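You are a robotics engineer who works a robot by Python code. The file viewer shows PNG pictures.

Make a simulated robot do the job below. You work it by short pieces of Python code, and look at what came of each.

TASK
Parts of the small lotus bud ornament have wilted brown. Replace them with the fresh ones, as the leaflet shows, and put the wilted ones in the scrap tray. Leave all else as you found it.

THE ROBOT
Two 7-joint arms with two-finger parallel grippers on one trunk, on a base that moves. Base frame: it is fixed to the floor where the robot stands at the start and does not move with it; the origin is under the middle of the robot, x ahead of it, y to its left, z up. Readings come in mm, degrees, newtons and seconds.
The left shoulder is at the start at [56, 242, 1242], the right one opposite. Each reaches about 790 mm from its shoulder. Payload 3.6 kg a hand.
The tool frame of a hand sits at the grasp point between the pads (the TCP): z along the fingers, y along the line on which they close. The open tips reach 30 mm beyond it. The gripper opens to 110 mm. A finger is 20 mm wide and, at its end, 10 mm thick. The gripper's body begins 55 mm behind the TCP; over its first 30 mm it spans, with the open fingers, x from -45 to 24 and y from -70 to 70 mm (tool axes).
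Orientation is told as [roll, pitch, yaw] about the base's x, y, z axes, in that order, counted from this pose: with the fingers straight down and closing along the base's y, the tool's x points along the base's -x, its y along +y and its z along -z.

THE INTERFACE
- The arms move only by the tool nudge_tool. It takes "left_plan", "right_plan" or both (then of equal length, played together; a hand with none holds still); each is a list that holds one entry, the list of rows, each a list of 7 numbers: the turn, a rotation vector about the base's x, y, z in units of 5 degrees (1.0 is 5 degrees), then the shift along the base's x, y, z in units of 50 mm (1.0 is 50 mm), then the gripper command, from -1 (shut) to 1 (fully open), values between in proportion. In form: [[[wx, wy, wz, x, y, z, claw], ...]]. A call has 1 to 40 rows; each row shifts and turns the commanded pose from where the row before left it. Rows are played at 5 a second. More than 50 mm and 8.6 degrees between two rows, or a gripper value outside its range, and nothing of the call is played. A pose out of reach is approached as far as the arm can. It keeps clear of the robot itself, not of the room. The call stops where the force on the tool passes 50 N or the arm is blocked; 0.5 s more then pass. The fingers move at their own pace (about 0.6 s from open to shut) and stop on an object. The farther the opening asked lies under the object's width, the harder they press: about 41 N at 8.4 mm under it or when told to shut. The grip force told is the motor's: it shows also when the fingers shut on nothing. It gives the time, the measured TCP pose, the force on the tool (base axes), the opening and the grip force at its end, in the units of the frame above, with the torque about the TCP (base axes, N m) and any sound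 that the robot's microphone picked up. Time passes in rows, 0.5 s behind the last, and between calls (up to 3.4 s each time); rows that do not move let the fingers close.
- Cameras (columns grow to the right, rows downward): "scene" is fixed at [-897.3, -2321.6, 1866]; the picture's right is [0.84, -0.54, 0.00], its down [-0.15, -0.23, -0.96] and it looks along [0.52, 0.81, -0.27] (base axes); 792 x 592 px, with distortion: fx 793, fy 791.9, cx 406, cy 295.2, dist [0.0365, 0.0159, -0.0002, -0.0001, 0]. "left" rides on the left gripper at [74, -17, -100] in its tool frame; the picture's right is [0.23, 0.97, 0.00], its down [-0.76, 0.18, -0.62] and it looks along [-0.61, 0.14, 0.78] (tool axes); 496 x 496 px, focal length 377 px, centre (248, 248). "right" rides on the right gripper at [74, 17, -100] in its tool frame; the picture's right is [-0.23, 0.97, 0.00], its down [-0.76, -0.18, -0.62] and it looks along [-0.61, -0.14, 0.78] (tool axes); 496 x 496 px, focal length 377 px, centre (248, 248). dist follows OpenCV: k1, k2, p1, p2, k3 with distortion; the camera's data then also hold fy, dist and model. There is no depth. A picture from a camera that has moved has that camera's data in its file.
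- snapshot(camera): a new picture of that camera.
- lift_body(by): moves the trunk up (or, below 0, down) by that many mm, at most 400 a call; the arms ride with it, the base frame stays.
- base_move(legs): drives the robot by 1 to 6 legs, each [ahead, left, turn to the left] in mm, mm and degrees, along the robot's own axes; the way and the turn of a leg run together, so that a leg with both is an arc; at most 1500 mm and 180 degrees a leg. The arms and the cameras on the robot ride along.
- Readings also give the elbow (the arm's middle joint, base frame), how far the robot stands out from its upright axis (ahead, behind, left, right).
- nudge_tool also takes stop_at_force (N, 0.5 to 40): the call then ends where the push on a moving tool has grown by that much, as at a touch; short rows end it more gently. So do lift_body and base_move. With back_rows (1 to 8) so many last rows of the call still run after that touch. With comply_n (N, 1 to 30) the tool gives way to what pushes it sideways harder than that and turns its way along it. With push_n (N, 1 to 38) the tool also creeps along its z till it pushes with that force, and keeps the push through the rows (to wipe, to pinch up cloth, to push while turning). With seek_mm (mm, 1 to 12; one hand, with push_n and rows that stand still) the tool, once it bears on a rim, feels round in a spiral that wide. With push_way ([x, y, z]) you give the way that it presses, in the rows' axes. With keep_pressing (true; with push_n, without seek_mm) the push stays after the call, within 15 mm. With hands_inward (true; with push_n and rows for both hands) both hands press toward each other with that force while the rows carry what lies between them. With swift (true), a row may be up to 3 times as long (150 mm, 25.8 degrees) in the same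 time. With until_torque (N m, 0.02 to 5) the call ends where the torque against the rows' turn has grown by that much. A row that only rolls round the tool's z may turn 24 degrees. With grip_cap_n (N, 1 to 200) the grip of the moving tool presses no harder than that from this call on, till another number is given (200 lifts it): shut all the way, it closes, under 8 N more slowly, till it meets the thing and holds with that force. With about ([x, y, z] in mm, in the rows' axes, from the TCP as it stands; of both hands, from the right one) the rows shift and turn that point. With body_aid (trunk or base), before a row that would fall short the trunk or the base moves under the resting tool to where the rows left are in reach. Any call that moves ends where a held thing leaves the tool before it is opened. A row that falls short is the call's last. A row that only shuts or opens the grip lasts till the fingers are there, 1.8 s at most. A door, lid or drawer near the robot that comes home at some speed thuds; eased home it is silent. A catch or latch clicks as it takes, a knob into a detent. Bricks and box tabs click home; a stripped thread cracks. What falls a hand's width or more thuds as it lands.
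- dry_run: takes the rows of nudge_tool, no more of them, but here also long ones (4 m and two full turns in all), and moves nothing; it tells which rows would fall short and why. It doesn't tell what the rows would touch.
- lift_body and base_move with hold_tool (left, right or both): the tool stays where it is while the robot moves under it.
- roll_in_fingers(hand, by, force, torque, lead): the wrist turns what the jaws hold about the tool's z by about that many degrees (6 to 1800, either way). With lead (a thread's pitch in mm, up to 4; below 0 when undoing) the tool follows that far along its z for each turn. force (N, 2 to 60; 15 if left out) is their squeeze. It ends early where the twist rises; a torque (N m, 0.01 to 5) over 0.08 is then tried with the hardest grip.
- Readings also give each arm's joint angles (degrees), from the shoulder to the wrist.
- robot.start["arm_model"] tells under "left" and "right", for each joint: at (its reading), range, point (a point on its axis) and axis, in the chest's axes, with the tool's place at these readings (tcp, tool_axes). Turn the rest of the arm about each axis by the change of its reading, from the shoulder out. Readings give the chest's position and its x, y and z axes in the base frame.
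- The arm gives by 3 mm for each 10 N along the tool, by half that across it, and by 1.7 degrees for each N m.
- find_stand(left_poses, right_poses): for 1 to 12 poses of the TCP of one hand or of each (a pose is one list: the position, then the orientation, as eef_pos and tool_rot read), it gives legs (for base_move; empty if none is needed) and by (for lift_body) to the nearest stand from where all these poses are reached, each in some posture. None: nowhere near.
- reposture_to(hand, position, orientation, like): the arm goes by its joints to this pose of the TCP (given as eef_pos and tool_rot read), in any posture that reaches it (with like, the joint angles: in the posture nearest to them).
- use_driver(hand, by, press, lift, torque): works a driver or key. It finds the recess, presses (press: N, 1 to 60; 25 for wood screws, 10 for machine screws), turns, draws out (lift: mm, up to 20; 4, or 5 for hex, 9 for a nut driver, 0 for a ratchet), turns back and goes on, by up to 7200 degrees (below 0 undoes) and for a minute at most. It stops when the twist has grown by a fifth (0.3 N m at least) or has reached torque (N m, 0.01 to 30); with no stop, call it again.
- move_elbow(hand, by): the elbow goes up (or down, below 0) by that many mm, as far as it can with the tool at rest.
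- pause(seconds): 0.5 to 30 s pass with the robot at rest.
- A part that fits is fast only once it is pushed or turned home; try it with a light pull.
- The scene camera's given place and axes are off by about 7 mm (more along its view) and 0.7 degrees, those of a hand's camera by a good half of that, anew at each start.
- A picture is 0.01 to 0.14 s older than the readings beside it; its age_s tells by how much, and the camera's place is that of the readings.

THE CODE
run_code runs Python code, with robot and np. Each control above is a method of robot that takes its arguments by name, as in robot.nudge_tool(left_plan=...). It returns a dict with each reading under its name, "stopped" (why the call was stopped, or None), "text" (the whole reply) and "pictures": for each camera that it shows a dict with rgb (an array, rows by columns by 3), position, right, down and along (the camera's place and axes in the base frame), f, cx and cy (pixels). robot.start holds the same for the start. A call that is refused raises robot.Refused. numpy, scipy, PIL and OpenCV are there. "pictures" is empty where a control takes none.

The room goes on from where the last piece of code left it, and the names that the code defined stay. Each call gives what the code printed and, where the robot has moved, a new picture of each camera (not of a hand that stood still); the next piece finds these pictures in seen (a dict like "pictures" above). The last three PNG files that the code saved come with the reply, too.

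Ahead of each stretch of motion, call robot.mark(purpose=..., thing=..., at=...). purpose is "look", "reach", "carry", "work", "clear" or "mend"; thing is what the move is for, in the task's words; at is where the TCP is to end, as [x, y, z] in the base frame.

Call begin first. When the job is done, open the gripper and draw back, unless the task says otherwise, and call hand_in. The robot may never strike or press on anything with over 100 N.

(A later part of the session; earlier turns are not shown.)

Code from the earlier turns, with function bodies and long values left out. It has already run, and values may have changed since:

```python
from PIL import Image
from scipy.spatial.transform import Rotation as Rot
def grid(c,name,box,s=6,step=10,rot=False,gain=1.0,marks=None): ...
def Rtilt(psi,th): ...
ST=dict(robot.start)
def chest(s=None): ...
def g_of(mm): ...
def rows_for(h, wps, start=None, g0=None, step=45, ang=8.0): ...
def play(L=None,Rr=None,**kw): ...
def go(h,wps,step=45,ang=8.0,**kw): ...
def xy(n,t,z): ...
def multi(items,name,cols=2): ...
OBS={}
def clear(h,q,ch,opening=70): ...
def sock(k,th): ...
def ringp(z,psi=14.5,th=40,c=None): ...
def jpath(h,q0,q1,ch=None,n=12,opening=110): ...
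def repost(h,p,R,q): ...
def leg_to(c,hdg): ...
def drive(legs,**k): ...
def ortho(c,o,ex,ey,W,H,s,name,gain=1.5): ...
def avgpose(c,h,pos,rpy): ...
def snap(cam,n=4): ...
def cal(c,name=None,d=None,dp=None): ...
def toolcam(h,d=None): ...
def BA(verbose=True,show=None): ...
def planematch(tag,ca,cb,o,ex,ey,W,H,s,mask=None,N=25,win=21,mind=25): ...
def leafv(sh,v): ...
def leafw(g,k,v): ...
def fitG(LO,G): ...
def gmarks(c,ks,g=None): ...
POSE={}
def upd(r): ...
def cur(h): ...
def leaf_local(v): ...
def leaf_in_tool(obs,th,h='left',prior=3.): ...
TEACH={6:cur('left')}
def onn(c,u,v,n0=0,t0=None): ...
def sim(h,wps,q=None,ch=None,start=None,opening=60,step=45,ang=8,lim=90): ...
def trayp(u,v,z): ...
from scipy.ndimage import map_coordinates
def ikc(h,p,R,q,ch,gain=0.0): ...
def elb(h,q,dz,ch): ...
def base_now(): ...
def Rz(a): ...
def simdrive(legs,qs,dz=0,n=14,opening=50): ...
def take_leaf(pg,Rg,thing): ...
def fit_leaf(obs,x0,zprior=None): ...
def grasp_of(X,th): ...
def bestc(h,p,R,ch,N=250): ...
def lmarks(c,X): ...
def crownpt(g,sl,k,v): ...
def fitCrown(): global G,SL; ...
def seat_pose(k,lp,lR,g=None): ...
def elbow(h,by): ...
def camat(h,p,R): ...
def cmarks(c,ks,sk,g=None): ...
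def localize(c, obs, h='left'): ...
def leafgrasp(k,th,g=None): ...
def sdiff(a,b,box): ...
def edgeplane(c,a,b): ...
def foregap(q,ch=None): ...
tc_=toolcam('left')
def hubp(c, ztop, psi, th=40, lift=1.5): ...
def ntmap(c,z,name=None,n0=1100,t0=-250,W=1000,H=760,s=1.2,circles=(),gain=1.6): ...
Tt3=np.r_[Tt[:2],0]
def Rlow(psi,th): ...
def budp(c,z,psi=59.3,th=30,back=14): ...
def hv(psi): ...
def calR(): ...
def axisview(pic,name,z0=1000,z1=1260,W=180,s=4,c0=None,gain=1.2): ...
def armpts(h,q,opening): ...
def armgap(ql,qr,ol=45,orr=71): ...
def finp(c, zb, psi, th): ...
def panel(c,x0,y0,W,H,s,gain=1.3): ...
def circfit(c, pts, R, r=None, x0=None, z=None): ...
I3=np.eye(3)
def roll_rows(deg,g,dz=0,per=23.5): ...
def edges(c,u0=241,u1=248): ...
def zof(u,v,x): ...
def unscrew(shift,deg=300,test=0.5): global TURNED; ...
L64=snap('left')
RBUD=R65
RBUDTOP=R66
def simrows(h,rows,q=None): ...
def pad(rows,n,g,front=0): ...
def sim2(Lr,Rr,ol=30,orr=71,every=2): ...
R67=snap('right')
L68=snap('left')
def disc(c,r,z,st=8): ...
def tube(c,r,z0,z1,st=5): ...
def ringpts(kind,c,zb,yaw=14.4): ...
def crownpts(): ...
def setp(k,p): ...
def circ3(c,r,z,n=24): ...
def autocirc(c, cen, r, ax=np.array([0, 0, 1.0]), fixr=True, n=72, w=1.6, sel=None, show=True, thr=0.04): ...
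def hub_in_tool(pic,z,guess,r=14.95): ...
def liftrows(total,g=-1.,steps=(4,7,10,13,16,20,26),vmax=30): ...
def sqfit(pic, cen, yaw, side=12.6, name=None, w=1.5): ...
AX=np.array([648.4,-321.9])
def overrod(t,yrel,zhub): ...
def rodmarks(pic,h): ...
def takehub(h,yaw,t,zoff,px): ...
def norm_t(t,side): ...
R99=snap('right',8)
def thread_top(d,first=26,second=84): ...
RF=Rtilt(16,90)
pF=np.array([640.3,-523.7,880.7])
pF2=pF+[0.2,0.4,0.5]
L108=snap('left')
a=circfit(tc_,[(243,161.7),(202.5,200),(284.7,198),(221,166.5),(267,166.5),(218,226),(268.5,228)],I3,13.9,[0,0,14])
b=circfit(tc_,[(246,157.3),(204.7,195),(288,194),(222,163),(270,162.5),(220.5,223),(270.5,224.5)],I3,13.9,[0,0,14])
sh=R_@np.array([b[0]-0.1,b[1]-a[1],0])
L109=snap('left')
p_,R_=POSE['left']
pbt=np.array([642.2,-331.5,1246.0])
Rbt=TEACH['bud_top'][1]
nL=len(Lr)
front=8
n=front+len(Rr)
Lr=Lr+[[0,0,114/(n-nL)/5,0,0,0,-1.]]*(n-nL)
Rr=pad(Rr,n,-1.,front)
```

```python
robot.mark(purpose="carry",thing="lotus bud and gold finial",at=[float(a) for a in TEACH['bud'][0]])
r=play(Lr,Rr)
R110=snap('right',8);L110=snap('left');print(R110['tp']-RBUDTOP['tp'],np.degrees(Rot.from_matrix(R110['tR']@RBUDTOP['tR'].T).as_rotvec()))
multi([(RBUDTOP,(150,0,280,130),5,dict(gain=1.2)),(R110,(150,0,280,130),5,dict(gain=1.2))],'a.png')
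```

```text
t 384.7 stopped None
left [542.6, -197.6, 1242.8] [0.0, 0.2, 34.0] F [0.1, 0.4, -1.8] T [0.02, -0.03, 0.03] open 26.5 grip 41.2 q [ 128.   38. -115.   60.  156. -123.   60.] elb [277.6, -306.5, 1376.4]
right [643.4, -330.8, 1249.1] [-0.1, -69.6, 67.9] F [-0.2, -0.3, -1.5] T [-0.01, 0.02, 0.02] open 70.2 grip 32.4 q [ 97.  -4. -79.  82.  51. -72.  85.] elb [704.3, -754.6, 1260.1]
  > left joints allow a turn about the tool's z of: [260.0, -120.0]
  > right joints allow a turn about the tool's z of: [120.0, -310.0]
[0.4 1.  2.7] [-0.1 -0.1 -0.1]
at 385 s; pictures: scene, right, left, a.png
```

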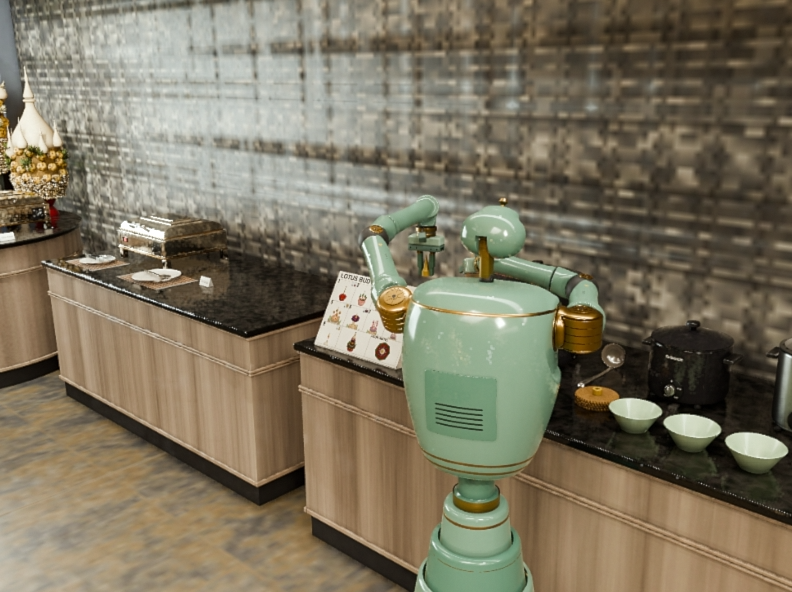

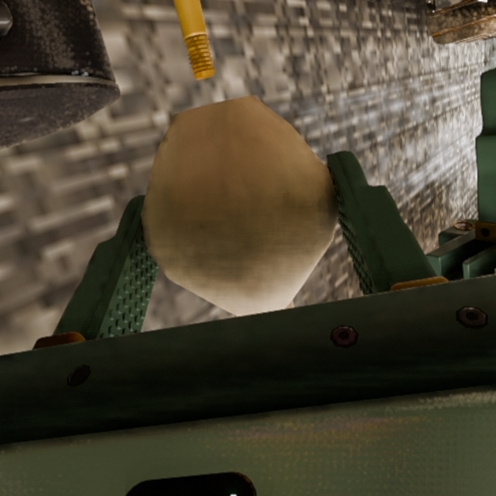

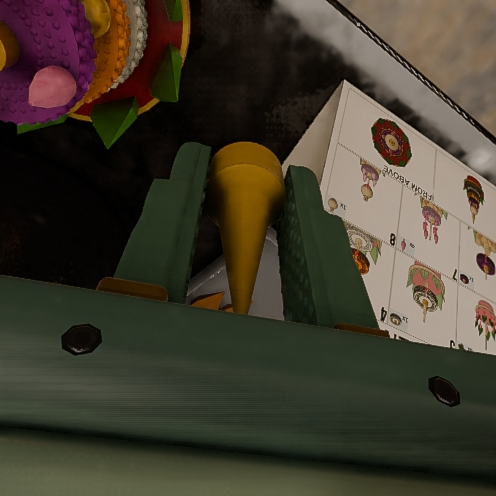

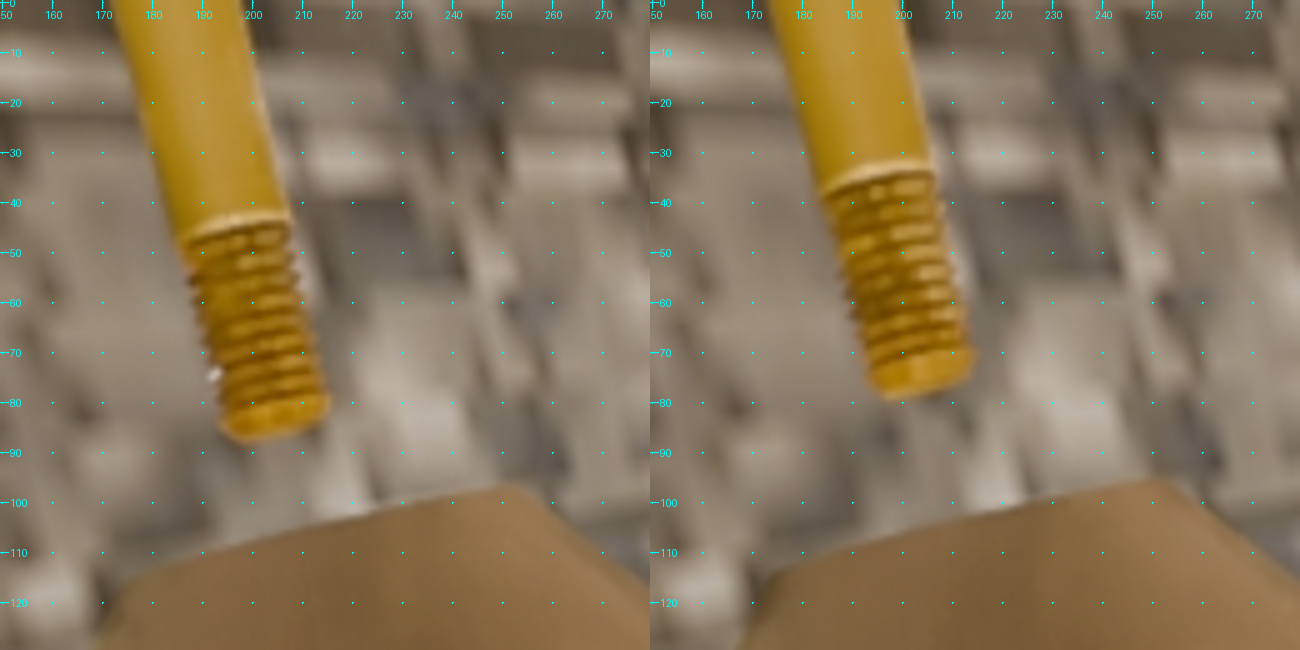

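```python
def edgepos(pic,p0,p1,n=61):
    im=pic['rgb'].astype(float);s=np.linspace(0,1,n)[:,None];uv=np.array(p0)+s*(np.array(p1)-np.array(p0))
    v=np.stack([map_coordinates(im[...,k],[uv[:,1],uv[:,0]],order=1) for k in range(3)],1);chroma=(v[:,0]-v[:,2])/v.sum(1);g=np.abs(np.gradient(chroma));g=np.convolve(g,np.ones(5)/5,'same');i=g.argmax();lo,hi=max(0,i-8),min(n,i+9);w=np.clip(g[lo:hi]-.3*g[i],0,None)
    return float((w*np.arange(lo,hi)).sum()/w.sum()/(n-1)*np.linalg.norm(np.array(p1)-np.array(p0)))
for nm,a,b in[('bottom L',(184,104),(186,117)),('bottom M',(212,97),(214,110)),('bottom R',(240,92),(242,105)),('low L',(160,128),(173,132)),('low R',(290,115),(280,125)),('up L',(190,298),(198,288)),('up R',(318,282),(306,275)),('up L2',(215,314),(222,302))]:
    print(nm,[round(edgepos(p,a,b),2) for p in(RBUDTOP,R67,R99,R110)])
multi([(RBUDTOP,(130,85,345,325),2.9,dict(gain=1.2)),(R110,(130,85,345,325),2.9,dict(gain=1.2))],'a.png')
axisview(R110,'b.png',z0=1165,z1=1290,W=100,s=7,gain=1.3)
```

```text
bottom L [8.04, 5.35, 5.03, 6.57]
bottom M [7.69, 4.33, 4.37, 6.02]
bottom R [6.64, 3.53, 3.52, 4.96]
low L [8.41, 7.58, 7.64, 6.98]
low R [6.65, 7.58, 7.81, 5.67]
up L [4.34, 5.92, 5.62, 10.8]
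up R [10.18, 10.65, 10.64, 11.11]
up L2 [5.94, 7.48, 7.44, 6.95]
view from [ 429. -581. 1214.] ex [0.85, -0.53, 0.0]
at 385 s; pictures: a.png, b.png
```

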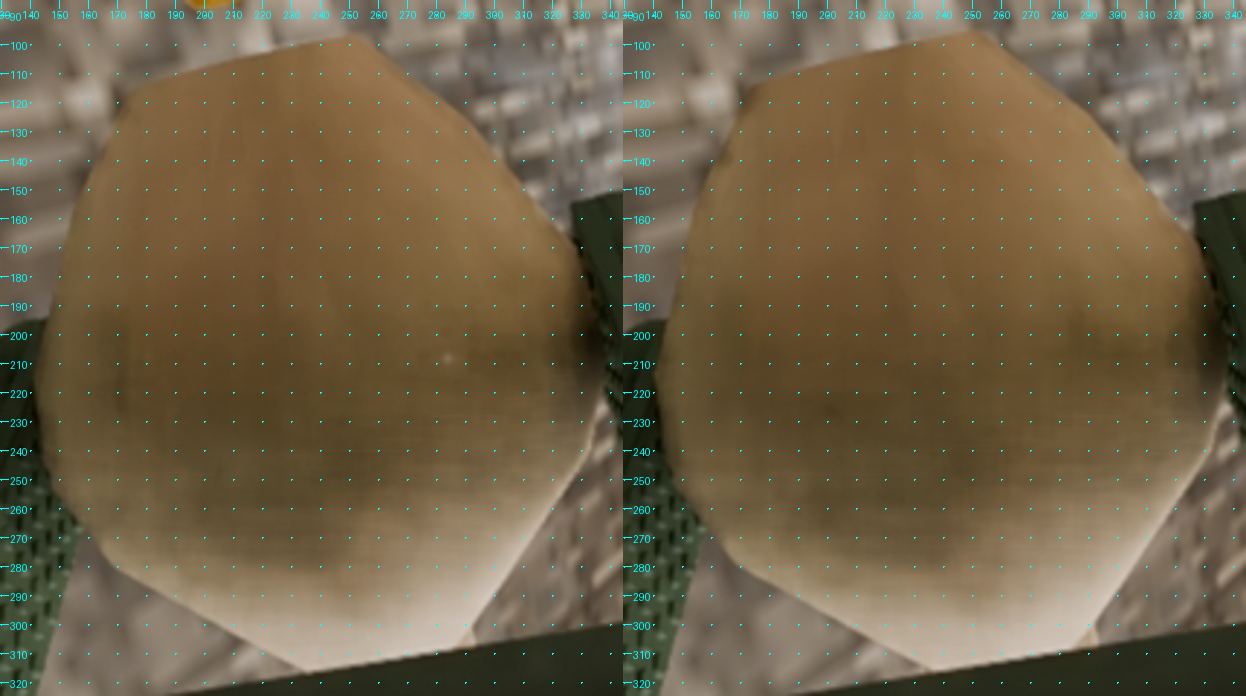

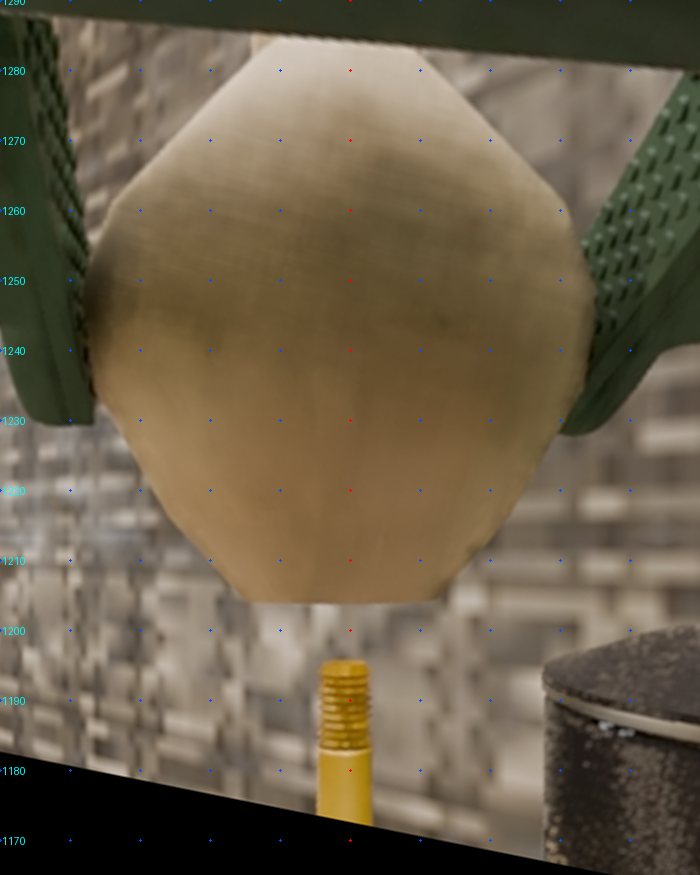

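```python
p_,R_=POSE['right'];d=-0.7*np.array([0.53,0.85,0])+0.3*np.array([0.85,-0.53,0])
r=go('right',[(p_+d+[0,0,-4],R_,None),(p_+d+[0,0,-18],R_,None,3),(p_+d+[0,0,-108],R_,None,9),(p_+d+[0,0,-123],R_,None,3)],stop_at_force=6)
R111=snap('right');print(POSE['right'][0]-p_,R111['tp']-RBUD['tp'])
multi([(RBUD,(60,0,400,330),1.9,dict(gain=1.3,rot=True,step=20)),(R111,(60,0,400,330),1.9,dict(gain=1.3,rot=True,step=20))],'a.png')
```

```text
t 386.9 stopped stopped in row 8 (right hand): the force on the tool changed by as much as was asked; the commanded pose now lies on the row's line, as far along as the tool got
right [641.9, -331.0, 1228.5] [-0.3, -69.6, 68.0] F [-0.2, -0.4, -2.2] T [-0.05, 0.04, -0.03] open 70.1 grip 32.2 q [ 95.  -3. -80.  83.  47. -72.  86.] elb [698.8, -753.5, 1244.8]
  > right joints allow a turn about the tool's z of: [120.0, -320.0]
  > stopped in row 8 (right hand): the force on the tool changed by as much as was asked; the commanded pose now lies on the row's line, as far along as the tool got
[ -1.5  -0.2 -20.6] [-1.1  0.1 96.7]
at 387 s; pictures: scene, right, a.png
```

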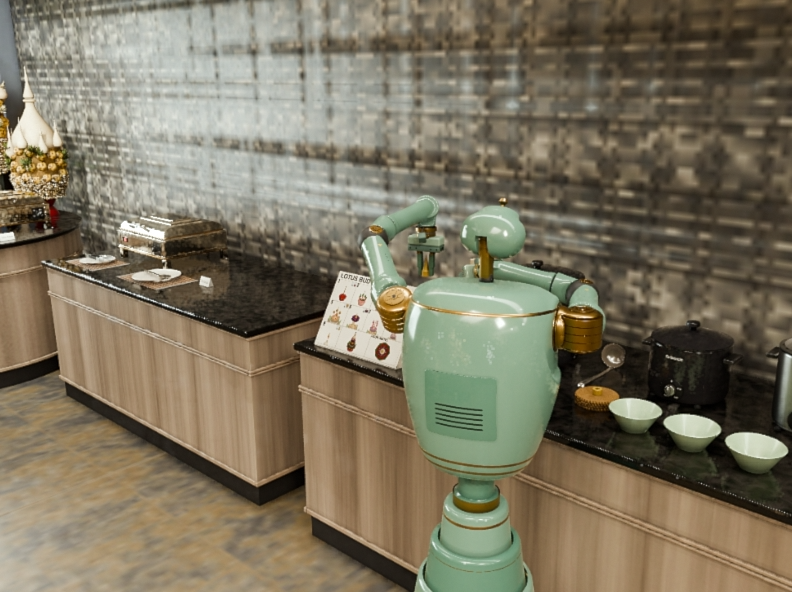

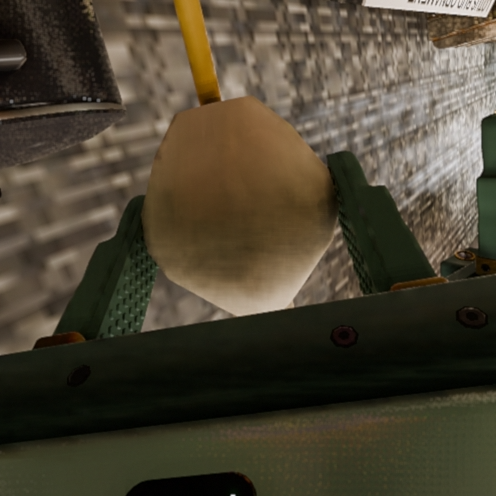

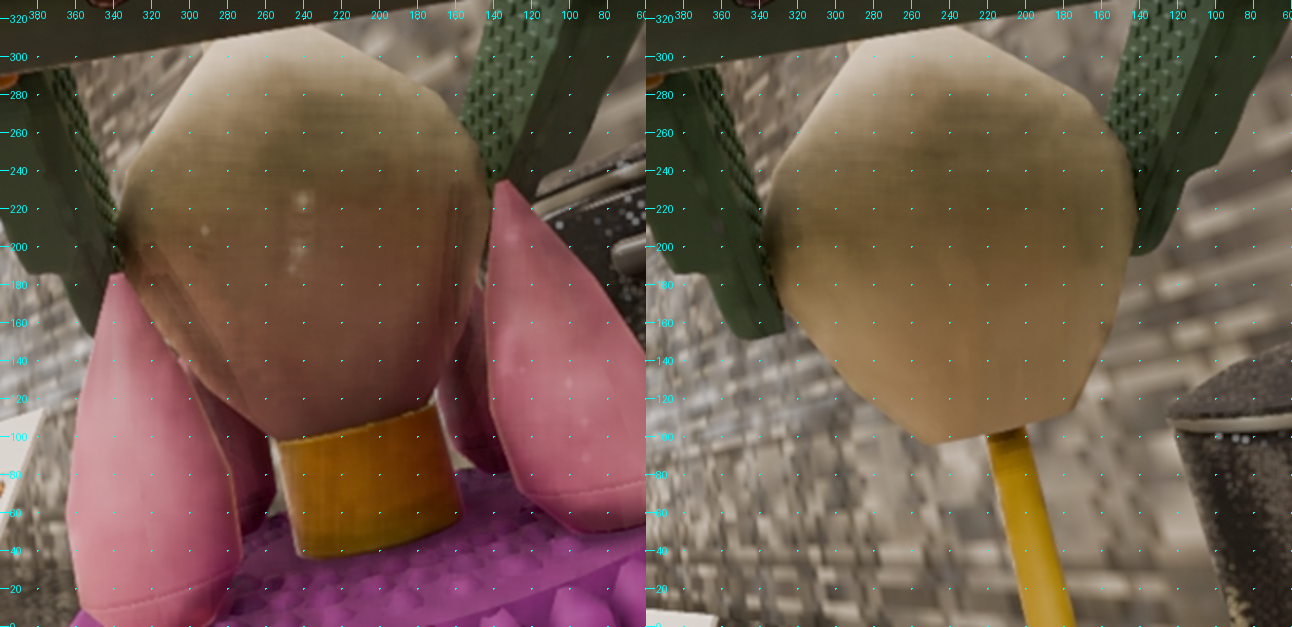

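```python
import inspect
R112=snap('right');S112=snap('scene');L112=snap('left')
a=np.hstack([RBUD['rgb'],R111['rgb'],R112['rgb']]);Image.fromarray(a).save('a.png')
axisview(S112,'b.png',900,1330,260,2.5)
print(ST['right_eef_pos'],ST['right_tool_rot'],RBUD['tp'],Rot.from_matrix(RBUD['tR']).as_euler('xyz',degrees=True))
print({k:v for k,v in ST.items() if k.startswith('right')})
```

```text
view from [-1518. -1967.  1861.] ex [0.79, -0.61, 0.0]
[641.9, -331.0, 1228.5] [-0.3, -69.6, 68.0] [ 642.2 -332.3 1131.7] [ 179.5   69.7 -112.6]
{'right_eef_pos': [641.9, -331.0, 1228.5], 'right_tool_rot': [-0.3, -69.6, 68.0], 'right_force': [-0.2, -0.4, -2.2], 'right_wrist_torque': [-0.05, 0.04, -0.03], 'right_opening': 70.1, 'right_grasp_force': 32.2, 'right_joint angles': [94.6, -3.3, -80.3, 83.4, 47.4, -71.8, 85.9], 'right_elbow': [698.8, -753.5, 1244.8], 'right_mean force': [-0.13, 0.15, -1.72], "right joints allow a turn about the tool's z of": [120.0, -320.0]}
at 387 s; pictures: a.png, b.png
```

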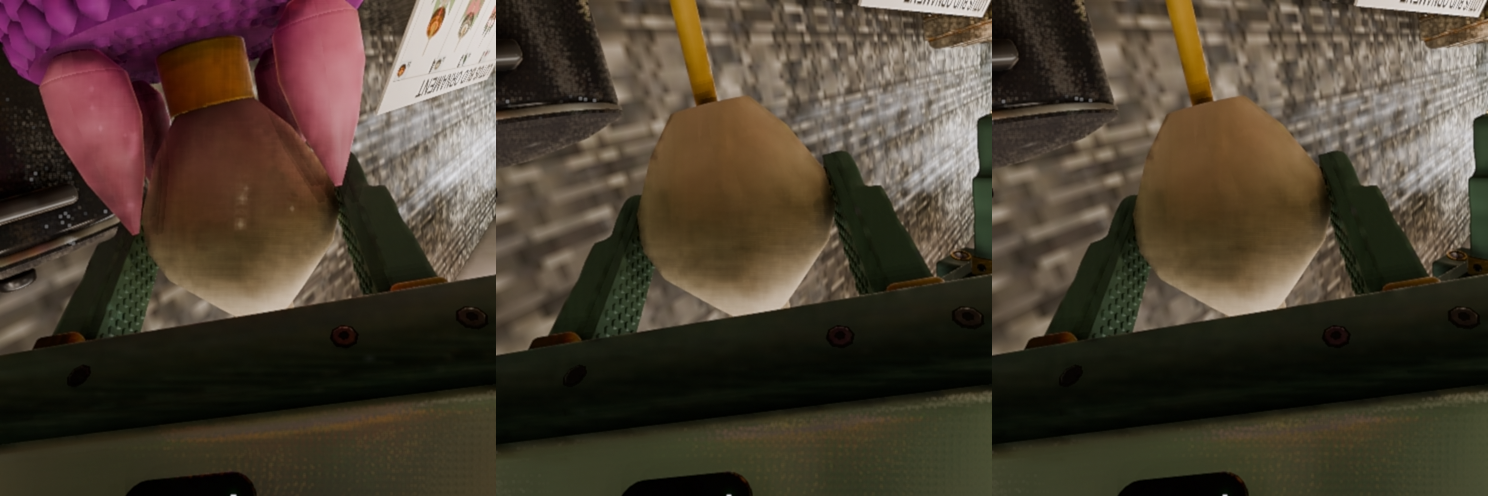

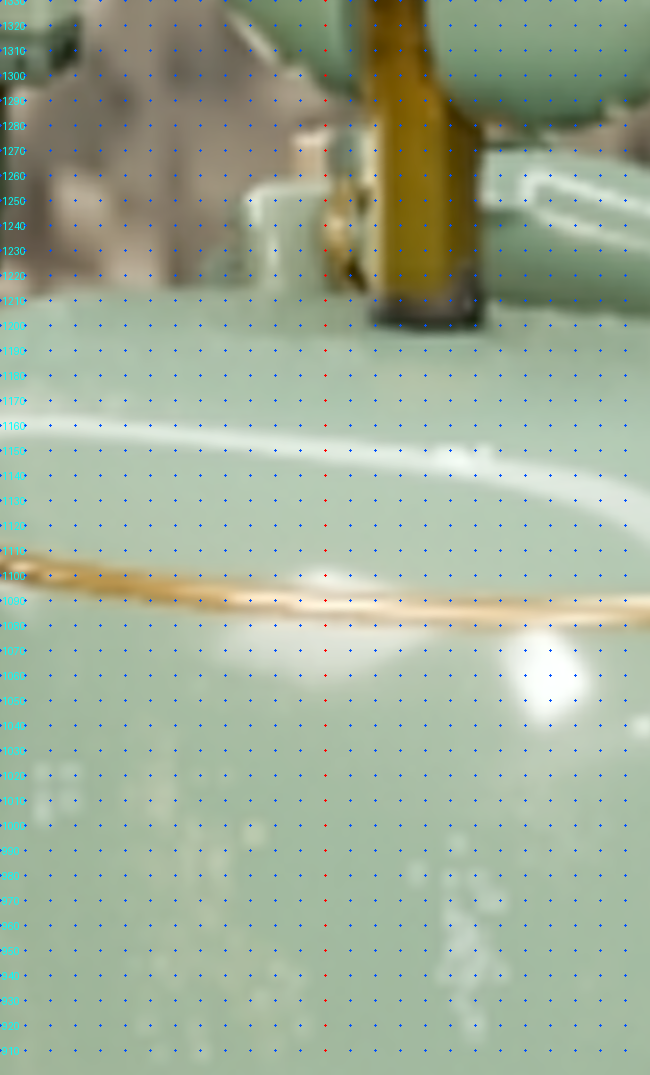

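```python
grid(R112,'a.png',(150,30,290,150),7,step=10,gain=1.4)
grid(RBUD,'b.png',(150,30,290,150),7,step=10,gain=1.4)
grid(L112,'c.png',(0,0,496,496),2,step=50,gain=1.3)
```

```text
at 387 s; pictures: a.png, b.png, c.png
```

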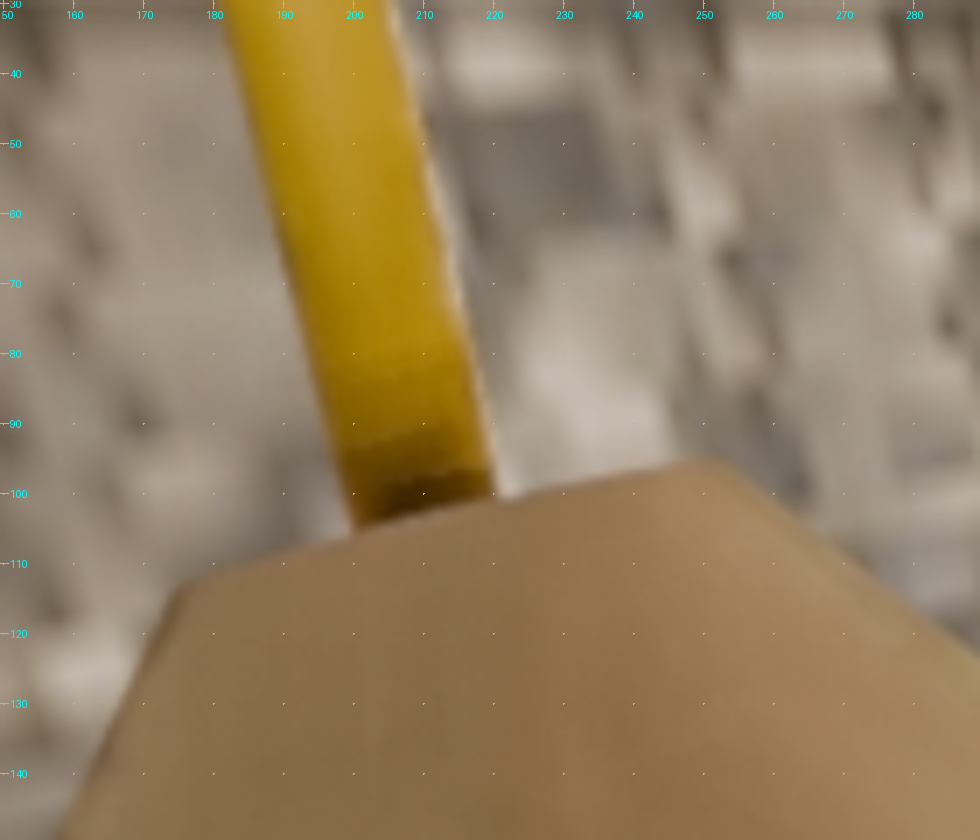

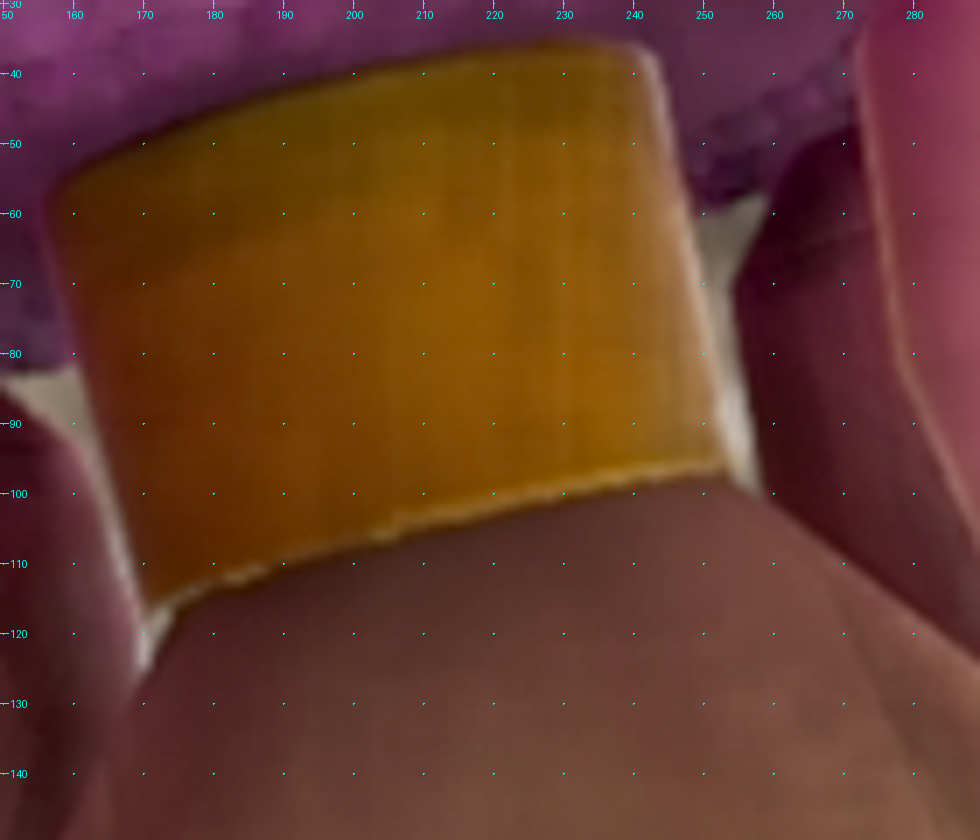

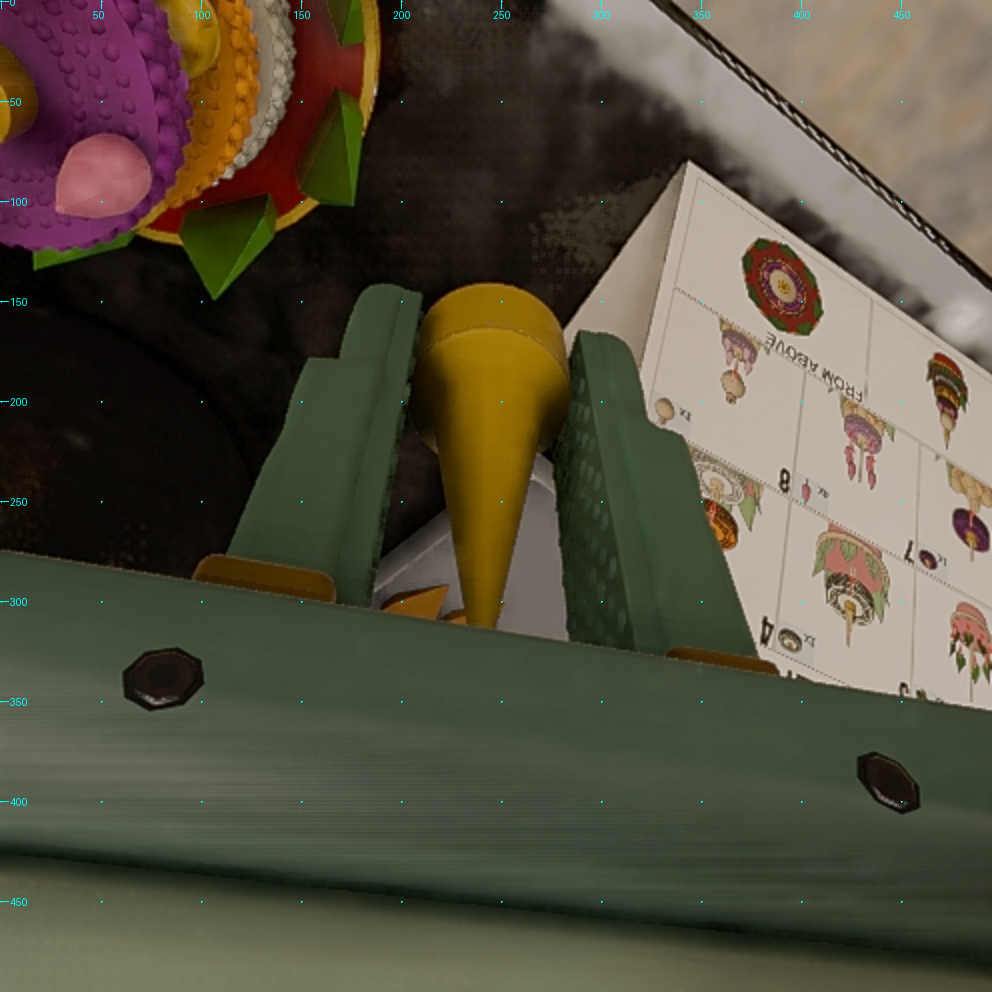

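```python
robot.mark(purpose='carry',thing='lotus bud',at=[642.4,-332.0,1131.5])
rows=[[0,0,0,0.7/50,-0.5/50,-1/50,-1.]]+[[0,0,0,0,0,-d/50,-1.] for d in (2,3,3,4,4)]+[[0,0,0,0,-0.03/50,-5/50,-1.]]*14
r=play(None,rows,stop_at_force=10)
print(r['text'])
R113=snap('right');grid(R113,'a.png',(0,0,496,340),2.5,step=50,gain=1.3)
```

```text
t 391.3 stopped None
right [643.1, -331.7, 1140.4] [-0.3, -69.7, 68.0] F [-0.2, 0.5, -2.0] T [-0.03, 0.01, 0.01] open 70.1 grip 31.3 q [ 85.  -2. -86.  84.  34. -68.  90.] elb [696.4, -759.2, 1191.0]
  > right joints allow a turn about the tool's z of: [130.0, -320.0]
time: 391.3
left_eef_pos: [542.4, -197.5, 1242.5]
left_tool_rot: [0.0, 0.2, 34.0]
left_force: [-0.3, 1.2, -1.3]
left_wrist_torque: [-0.05, 0.0, -0.01]
left_opening: 26.5
left_grasp_force: 40.7
left_joint angles: [128.1, 38.1, -115.3, 60.5, 156.5, -123.0, 59.8]
left_elbow: [283.6, -306.7, 1376.2]
right_eef_pos: [643.1, -331.7, 1140.4]
right_tool_rot: [-0.3, -69.7, 68.0]
right_force: [-0.2, 0.5, -2.0]
right_wrist_torque: [-0.03, 0.01, 0.01]
right_opening: 70.1
right_grasp_force: 31.3
right_joint angles: [85.2, -2.5, -85.6, 83.9, 34.4, -67.5, 90.1]
right_elbow: [696.4, -759.2, 1191.0]
right joints allow a turn about the tool's z of: [130.0, -320.0]
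trunk travel left (down, up): [-363.0, 400.0]
robot x, y, heading: [288.2, -809.0, 35.4]
stands out: [618.0, 316.0, 486.0, 302.0]
chest position: [319.4, -785.0, 1248.2]
chest axes: [[0.81, 0.5781, -0.0983], [-0.5809, 0.814, -0.0003], [0.0798, 0.0574, 0.9952]]
at 391 s; pictures: scene, right, a.png
```

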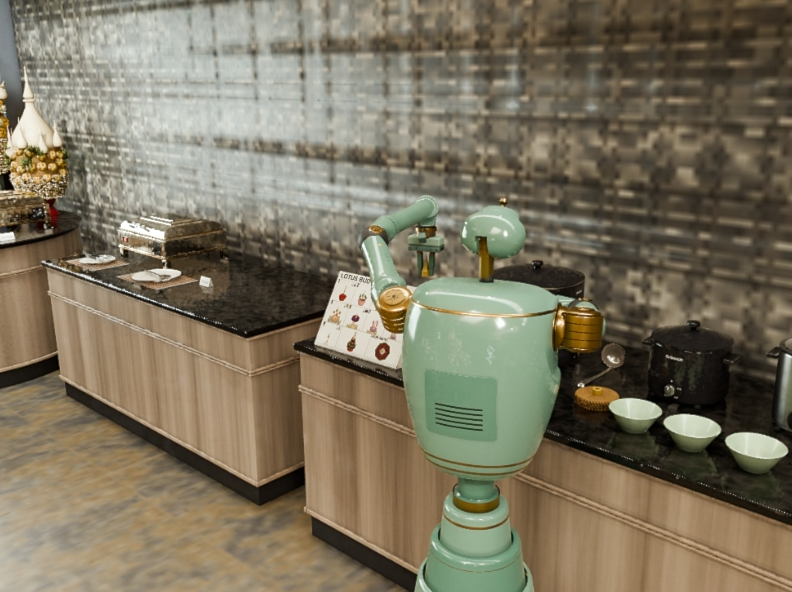

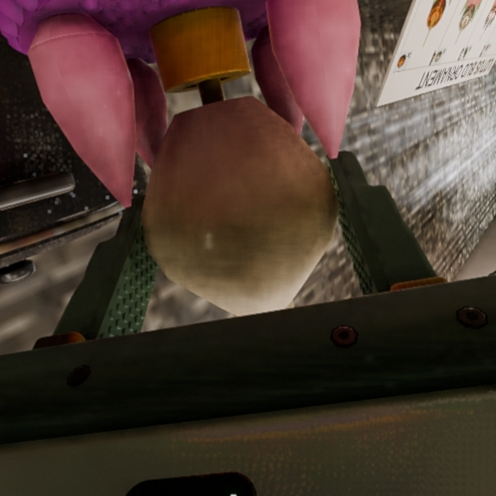

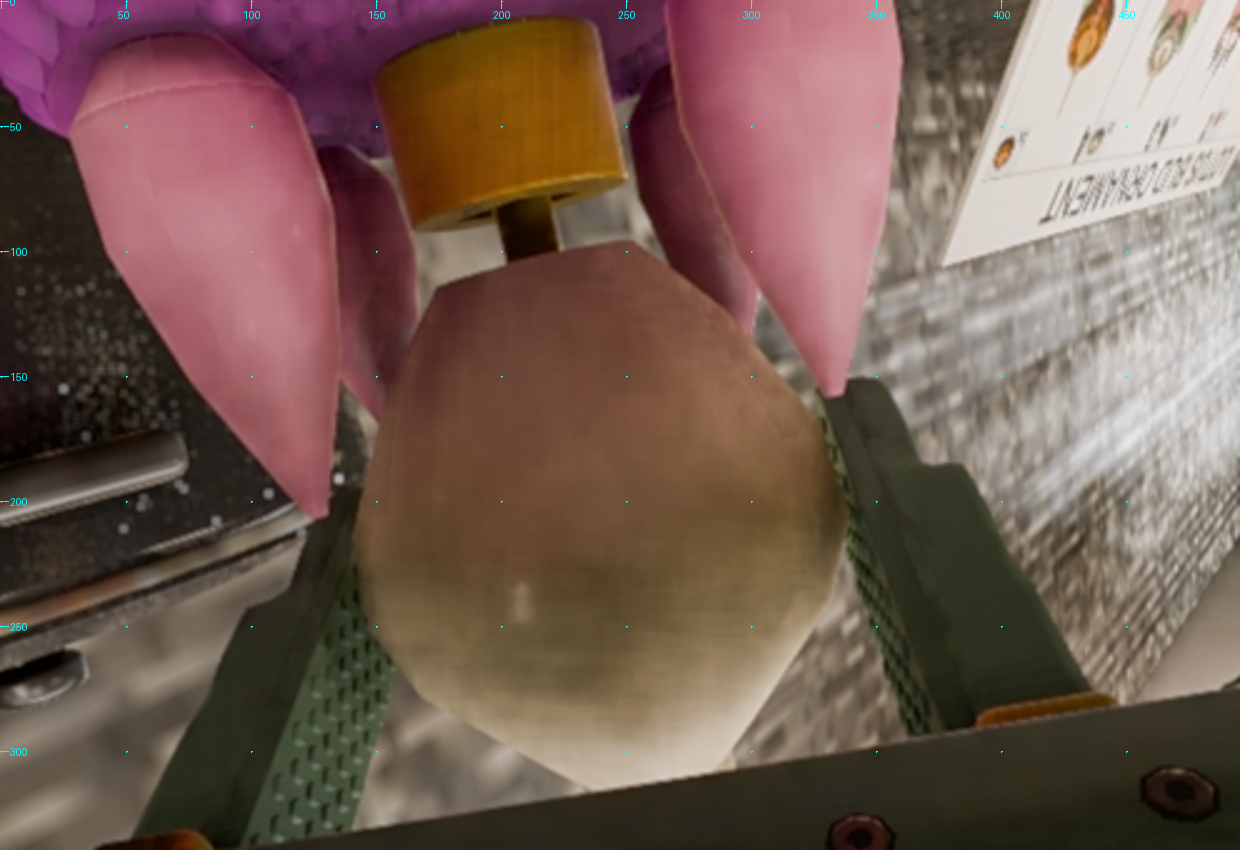

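```python
rows=[[0,0,0,-0.2/50,-0.1/50,-d/50,-1.] for d in (3,2.5,2)]+[[0,0,0,0,0,-1/50,-1.]]*3
r=play(None,rows,stop_at_force=6)
R114=snap('right');Image.fromarray(np.hstack([RBUD['rgb'],R114['rgb']])).resize((1488,744)).save('a.png')
```

```text
t 393.1 stopped stopped in row 6 (right hand): the force on the tool changed by as much as was asked; the commanded pose now lies on the row's line, as far along as the tool got
right [642.6, -332.4, 1132.0] [-0.2, -69.7, 67.9] F [-0.3, 0.0, -1.0] T [0.02, -0.01, 0.01] open 70.1 grip 31.8 q [ 84.  -2. -86.  84.  33. -67.  90.] elb [698.5, -759.9, 1189.1]
  > right joints allow a turn about the tool's z of: [130.0, -320.0]
  > stopped in row 6 (right hand): the force on the tool changed by as much as was asked; the commanded pose now lies on the row's line, as far along as the tool got
at 393 s; pictures: scene, right, a.png
```

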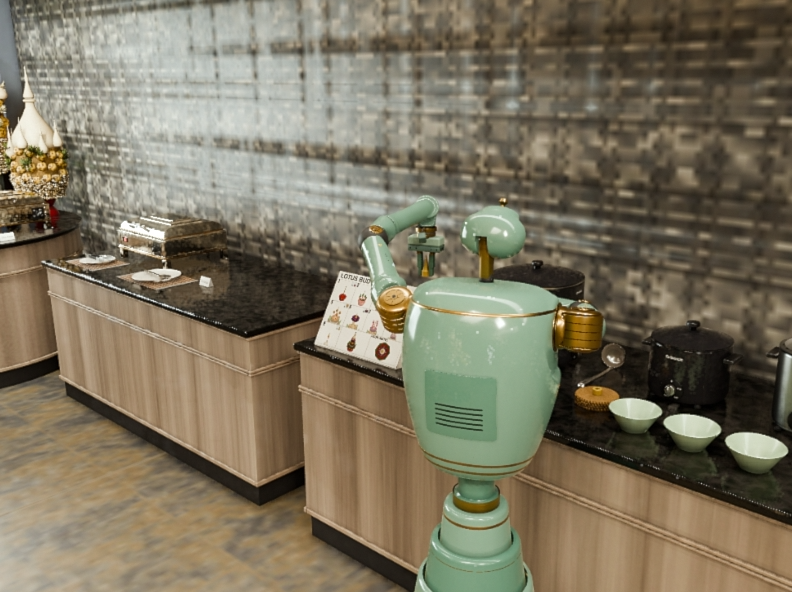

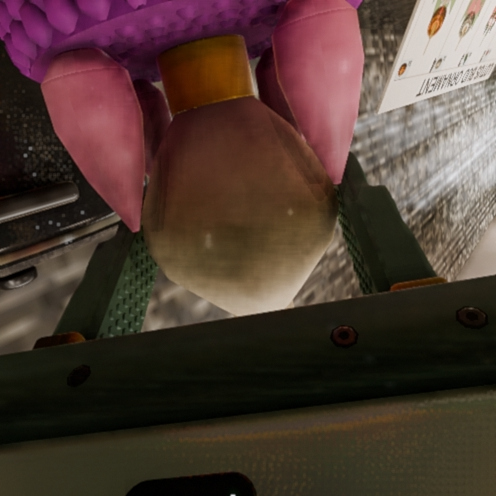

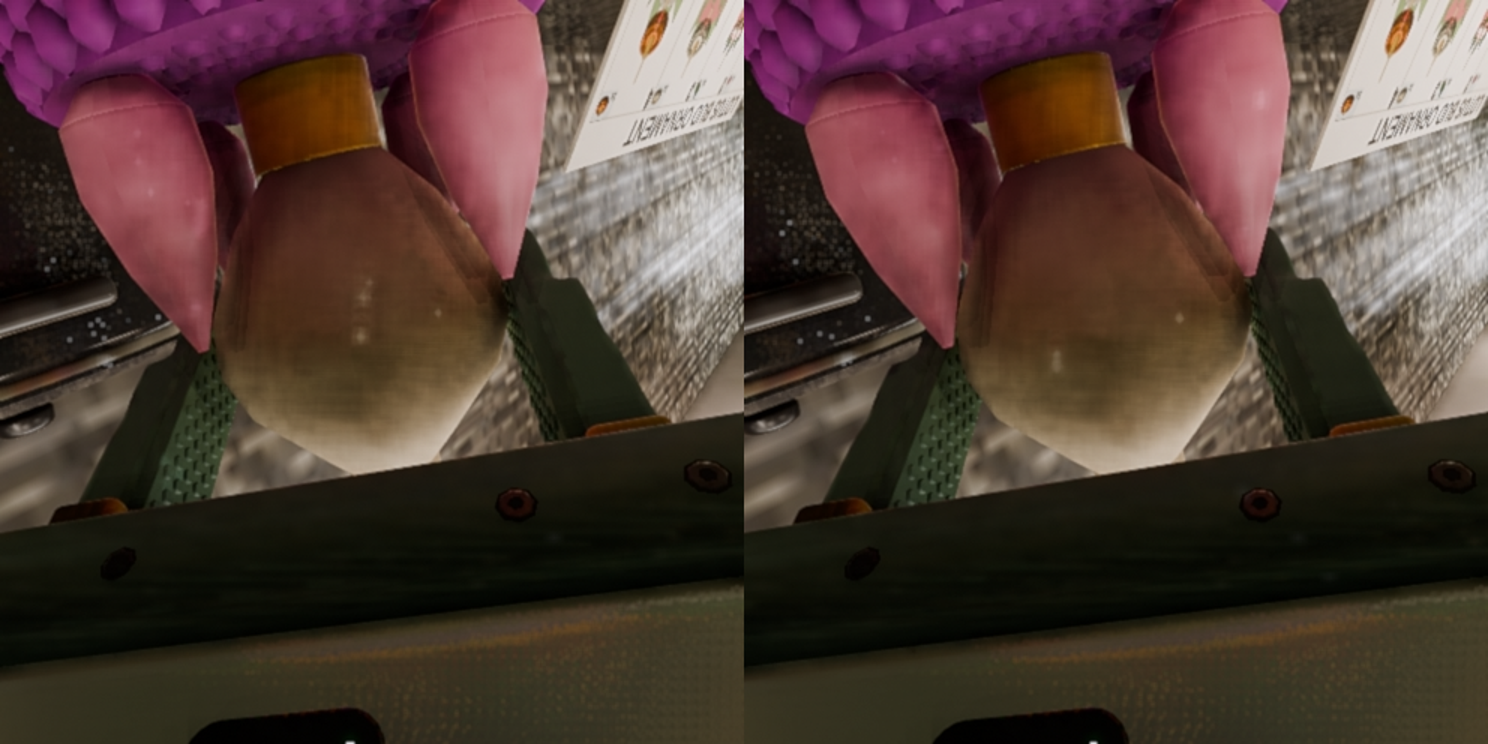

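```python
setp('bud',np.concatenate([tube(AX,15,1085,1095),tube(AX,28,1100,1110),tube(AX,36,1115,1135),tube(AX,27,1145,1155),tube(AX,13,1165,1181)]))
pr,Rr_=POSE['right']
Rrows=[[0.]*6+[g_of(92)]]*2+rows_for('right',[(pr-Rr_[:,2]*14+[0,0,3],Rr_,g_of(92),15),(pr-Rr_[:,2]*125+[0,0,15],Rr_,g_of(92),30)],g0=g_of(92))
Lrows=rows_for('left',[(xy(500,-430,1250),Rtilt(254,90),None),([647.3,-320.3,1246.9],Rtilt(294,90),None)])
print(len(Rrows),len(Lrows))
n=len(Lrows)+4
Lp=pad(Lrows,n,-1.,4);Rp=pad(Rrows,n,g_of(92))
sim2(Lp,Rp,26,92,every=1)
qr=simrows('right',Rp)[-1][0];ql=simrows('left',Lp)[-1][0]
for q_,e in simrows('right',Rp)[:8]: print({o:(round(v[0]),v[1]) for o,v in clear('right',q_,chest(),92).items() if v[0]<60})
q=ql;ch=chest()
for hd in range(294,-7,-20):
    q,e=ikc('left',np.array([647.3,-320.3,1213]),Rtilt(hd,90),q,ch);print(hd,np.round(q),round(e,1),armgap(q,qr,38,92))
```

```text
8 11
0 [ 463. -344. 1243.] [ 128.   38. -115.   60.  156. -123.   60.] 0.0 | [ 520. -501. 1133.] [ 84.  -2. -86.  84.  33. -67.  90.] 0.0 gap 120 {}
1 [ 463. -344. 1243.] [ 128.   38. -115.   60.  156. -123.   60.] 0.0 | [ 520. -501. 1133.] [ 84.  -3. -86.  84.  33. -67.  90.] 0.0 gap 120 {}
2 [ 463. -344. 1243.] [ 128.   38. -115.   60.  156. -123.   60.] 0.0 | [ 516. -506. 1137.] [ 84.  -2. -85.  86.  34. -69.  91.] 0.0 gap 121 {}
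3 [ 463. -344. 1243.] [ 128.   38. -115.   60.  156. -123.   60.] 0.0 | [ 512. -511. 1141.] [ 84.  -1. -85.  88.  35. -71.  91.] 0.0 gap 122 {}
4 [ 469. -358. 1244.] [ 129.   36. -117.   61.  158. -121.   67.] 0.0 | [ 496. -532. 1154.] [ 84.   2. -84.  96.  37. -77.  94.] 0.0 gap 118 {}
5 [ 475. -373. 1246.] [ 130.   35. -119.   62.  159. -119.   74.] 0.0 | [ 480. -552. 1166.] [ 85.   4. -82. 103.  40. -83.  96.] 0.0 gap 120 {}
6 [ 481. -387. 1247.] [ 131.   33. -121.   62.  160. -118.   81.] 0.0 | [ 463. -572. 1179.] [ 85.   6. -81. 110.  43. -90.  99.] 0.0 gap 128 {}
7 [ 487. -402. 1248.] [ 132.   31. -122.   62.  161. -116.   88.] 0.0 | [ 447. -593. 1191.] [ 85.   8. -79. 116.  47. -96. 101.] 0.0 gap 141 {}
8 [ 493. -416. 1249.] [ 132.   29. -124.   62.  162. -115.   95.] 0.0 | [ 447. -593. 1191.] [ 85.   8. -79. 116.  47. -96. 101.] 0.0 gap 135 {}
9 [ 499. -430. 1251.] [ 132.   27. -124.   62.  163. -114.  102.] 0.0 | [ 447. -593. 1191.] [ 85.   8. -79. 116.  47. -96. 101.] 0.0 gap 129 {}
10 [ 505. -443. 1250.] [ 132.   25. -123.   61.  163. -114.  112.] 0.0 | [ 447. -593. 1191.] [ 85.   8. -79. 116.  47. -96. 101.] 0.0 gap 119 {'rod': 43, 'bud': 49}
11 [ 511. -455. 1249.] [ 131.   24. -122.   61.  163. -114.  121.] 0.0 | [ 447. -593. 1191.] [ 85.   8. -79. 116.  47. -96. 101.] 0.0 gap 110 {'rod': 35, 'bud': 44}
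12 [ 517. -467. 1249.] [ 130.   22. -121.   60.  163. -114.  130.] 0.0 | [ 447. -593. 1191.] [ 85.   8. -79. 116.  47. -96. 101.] 0.0 gap 104 {'rod': 30, 'bud': 41}
13 [ 523. -479. 1248.] [ 130.   21. -120.   59.  163. -115.  139.] 0.0 | [ 447. -593. 1191.] [ 85.   8. -79. 116.  47. -96. 101.] 0.0 gap 99 {'rod': 28, 'bud': 40}
14 [ 529. -491. 1248.] [ 129.   19. -119.   58.  163. -115.  149.] 0.0 | [ 447. -593. 1191.] [ 85.   8. -79. 116.  47. -96. 101.] 0.0 gap 98 {'rod': 28, 'bud': 40}
{'rod': (41, 'hand'), 'purple': (16, 'hand'), 'bud': (8, 'hand')}
{'rod': (41, 'hand'), 'purple': (16, 'hand'), 'bud': (8, 'hand')}
{'rod': (41, 'hand'), 'purple': (17, 'hand'), 'bud': (8, 'hand')}
{'rod': (41, 'hand'), 'purple': (19, 'hand'), 'bud': (8, 'hand')}
{'rod': (49, 'hand'), 'purple': (25, 'hand'), 'bud': (18, 'hand')}
{'purple': (44, 'hand'), 'bud': (39, 'hand')}
{}
{}
294 [ 126.   21. -119.   62.  158. -109.  148.] 0.0 (82, [503.0, -500.0, 1215.0])
274 [ 124.   22. -114.   62.  155. -112.  131.] 0.0 (86, [501.0, -490.0, 1215.0])
254 [ 121.   23. -108.   62.  153. -116.  114.] 0.0 (93, [503.0, -480.0, 1215.0])
234 [ 119.   23. -103.   62.  151. -120.   97.] 0.0 (89, [543.0, -516.0, 1215.0])
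214 [ 116.   24.  -98.   62.  149. -123.   80.] 0.0 (83, [533.0, -519.0, 1215.0])
194 [ 114.   24.  -93.   62.  148. -127.   63.] 0.0 (81, [523.0, -519.0, 1215.0])
174 [ 111.   24.  -88.   62.  147. -132.   46.] 0.0 (81, [524.0, -519.0, 1215.0])
154 [ 109.   24.  -82.   62.  146. -136.   29.] 0.0 (83, [507.0, -508.0, 1215.0])
134 [ 106.   23.  -77.   62.  145. -141.   13.] 0.0 (82, [503.0, -499.0, 1215.0])
114 [ 103.   23.  -72.   62.  146. -147.   -3.] 0.0 (82, [503.0, -500.0, 1215.0])
94 [ 101.   22.  -67.   62.  147. -153.  -18.] 0.0 (86, [501.0, -490.0, 1215.0])
74 [  99.   21.  -62.   62.  149. -159.  -32.] 0.0 (93, [503.0, -480.0, 1215.0])
54 [  98.   21.  -60.   62.  150. -163.  -49.] 0.0 (89, [543.0, -516.0, 1215.0])
34 [  98.   21.  -61.   62.  150. -163.  -69.] 0.0 (83, [533.0, -519.0, 1215.0])
14 [  98.   21.  -61.   62.  150. -163.  -89.] 0.0 (81, [523.0, -519.0, 1215.0])
-6 [  98.   21.  -61.   62.  150. -163. -109.] 0.0 (81, [524.0, -519.0, 1215.0])
at 393 s; pictures: none, as the robot has not moved
```

```python
robot.mark(purpose='clear',thing='lotus bud',at=[float(x) for x in pr-Rr_[:,2]*125+[0,0,15]])
r=play(None,Rrows)
R115=snap('right')
assert r['stopped'] is None and abs(r['right_opening']-92)<4
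robot.mark(purpose='carry',thing='finial',at=[647.3,-320.3,1246.9])
r=play(Lrows,None)
L116=snap('left');R116=snap('right')
Image.fromarray(np.hstack([L64['rgb'],L116['rgb']])).resize((1488,744)).save('a.png')
axisview(R116,'b.png',1080,1270,140,5,c0=np.r_[AX[:2],0])
```

```text
t 395.4 stopped None
right [598.8, -443.7, 1190.8] [0.0, -69.7, 67.9] F [-0.6, 0.2, -0.7] T [-0.01, 0.01, 0.04] open 92.2 grip 0.1 q [ 85.   8. -79. 116.  47. -96. 101.] elb [734.3, -803.1, 1194.1]
  > right joints allow a turn about the tool's z of: [120.0, -350.0]
t 398.2 stopped None
left [648.6, -321.3, 1245.5] [-0.1, 0.1, 113.9] F [0.2, 0.8, -0.3] T [0.01, -0.02, -0.03] open 26.5 grip 41.0 q [ 128.   19. -118.   58.  162. -115.  149.] elb [359.8, -360.1, 1399.8]
  > left joints allow a turn about the tool's z of: [360.0, -20.0]
view from [ 355. -677. 1156.] ex [0.89, -0.46, 0.0]
at 398 s; pictures: scene, right, left, a.png, b.png
```

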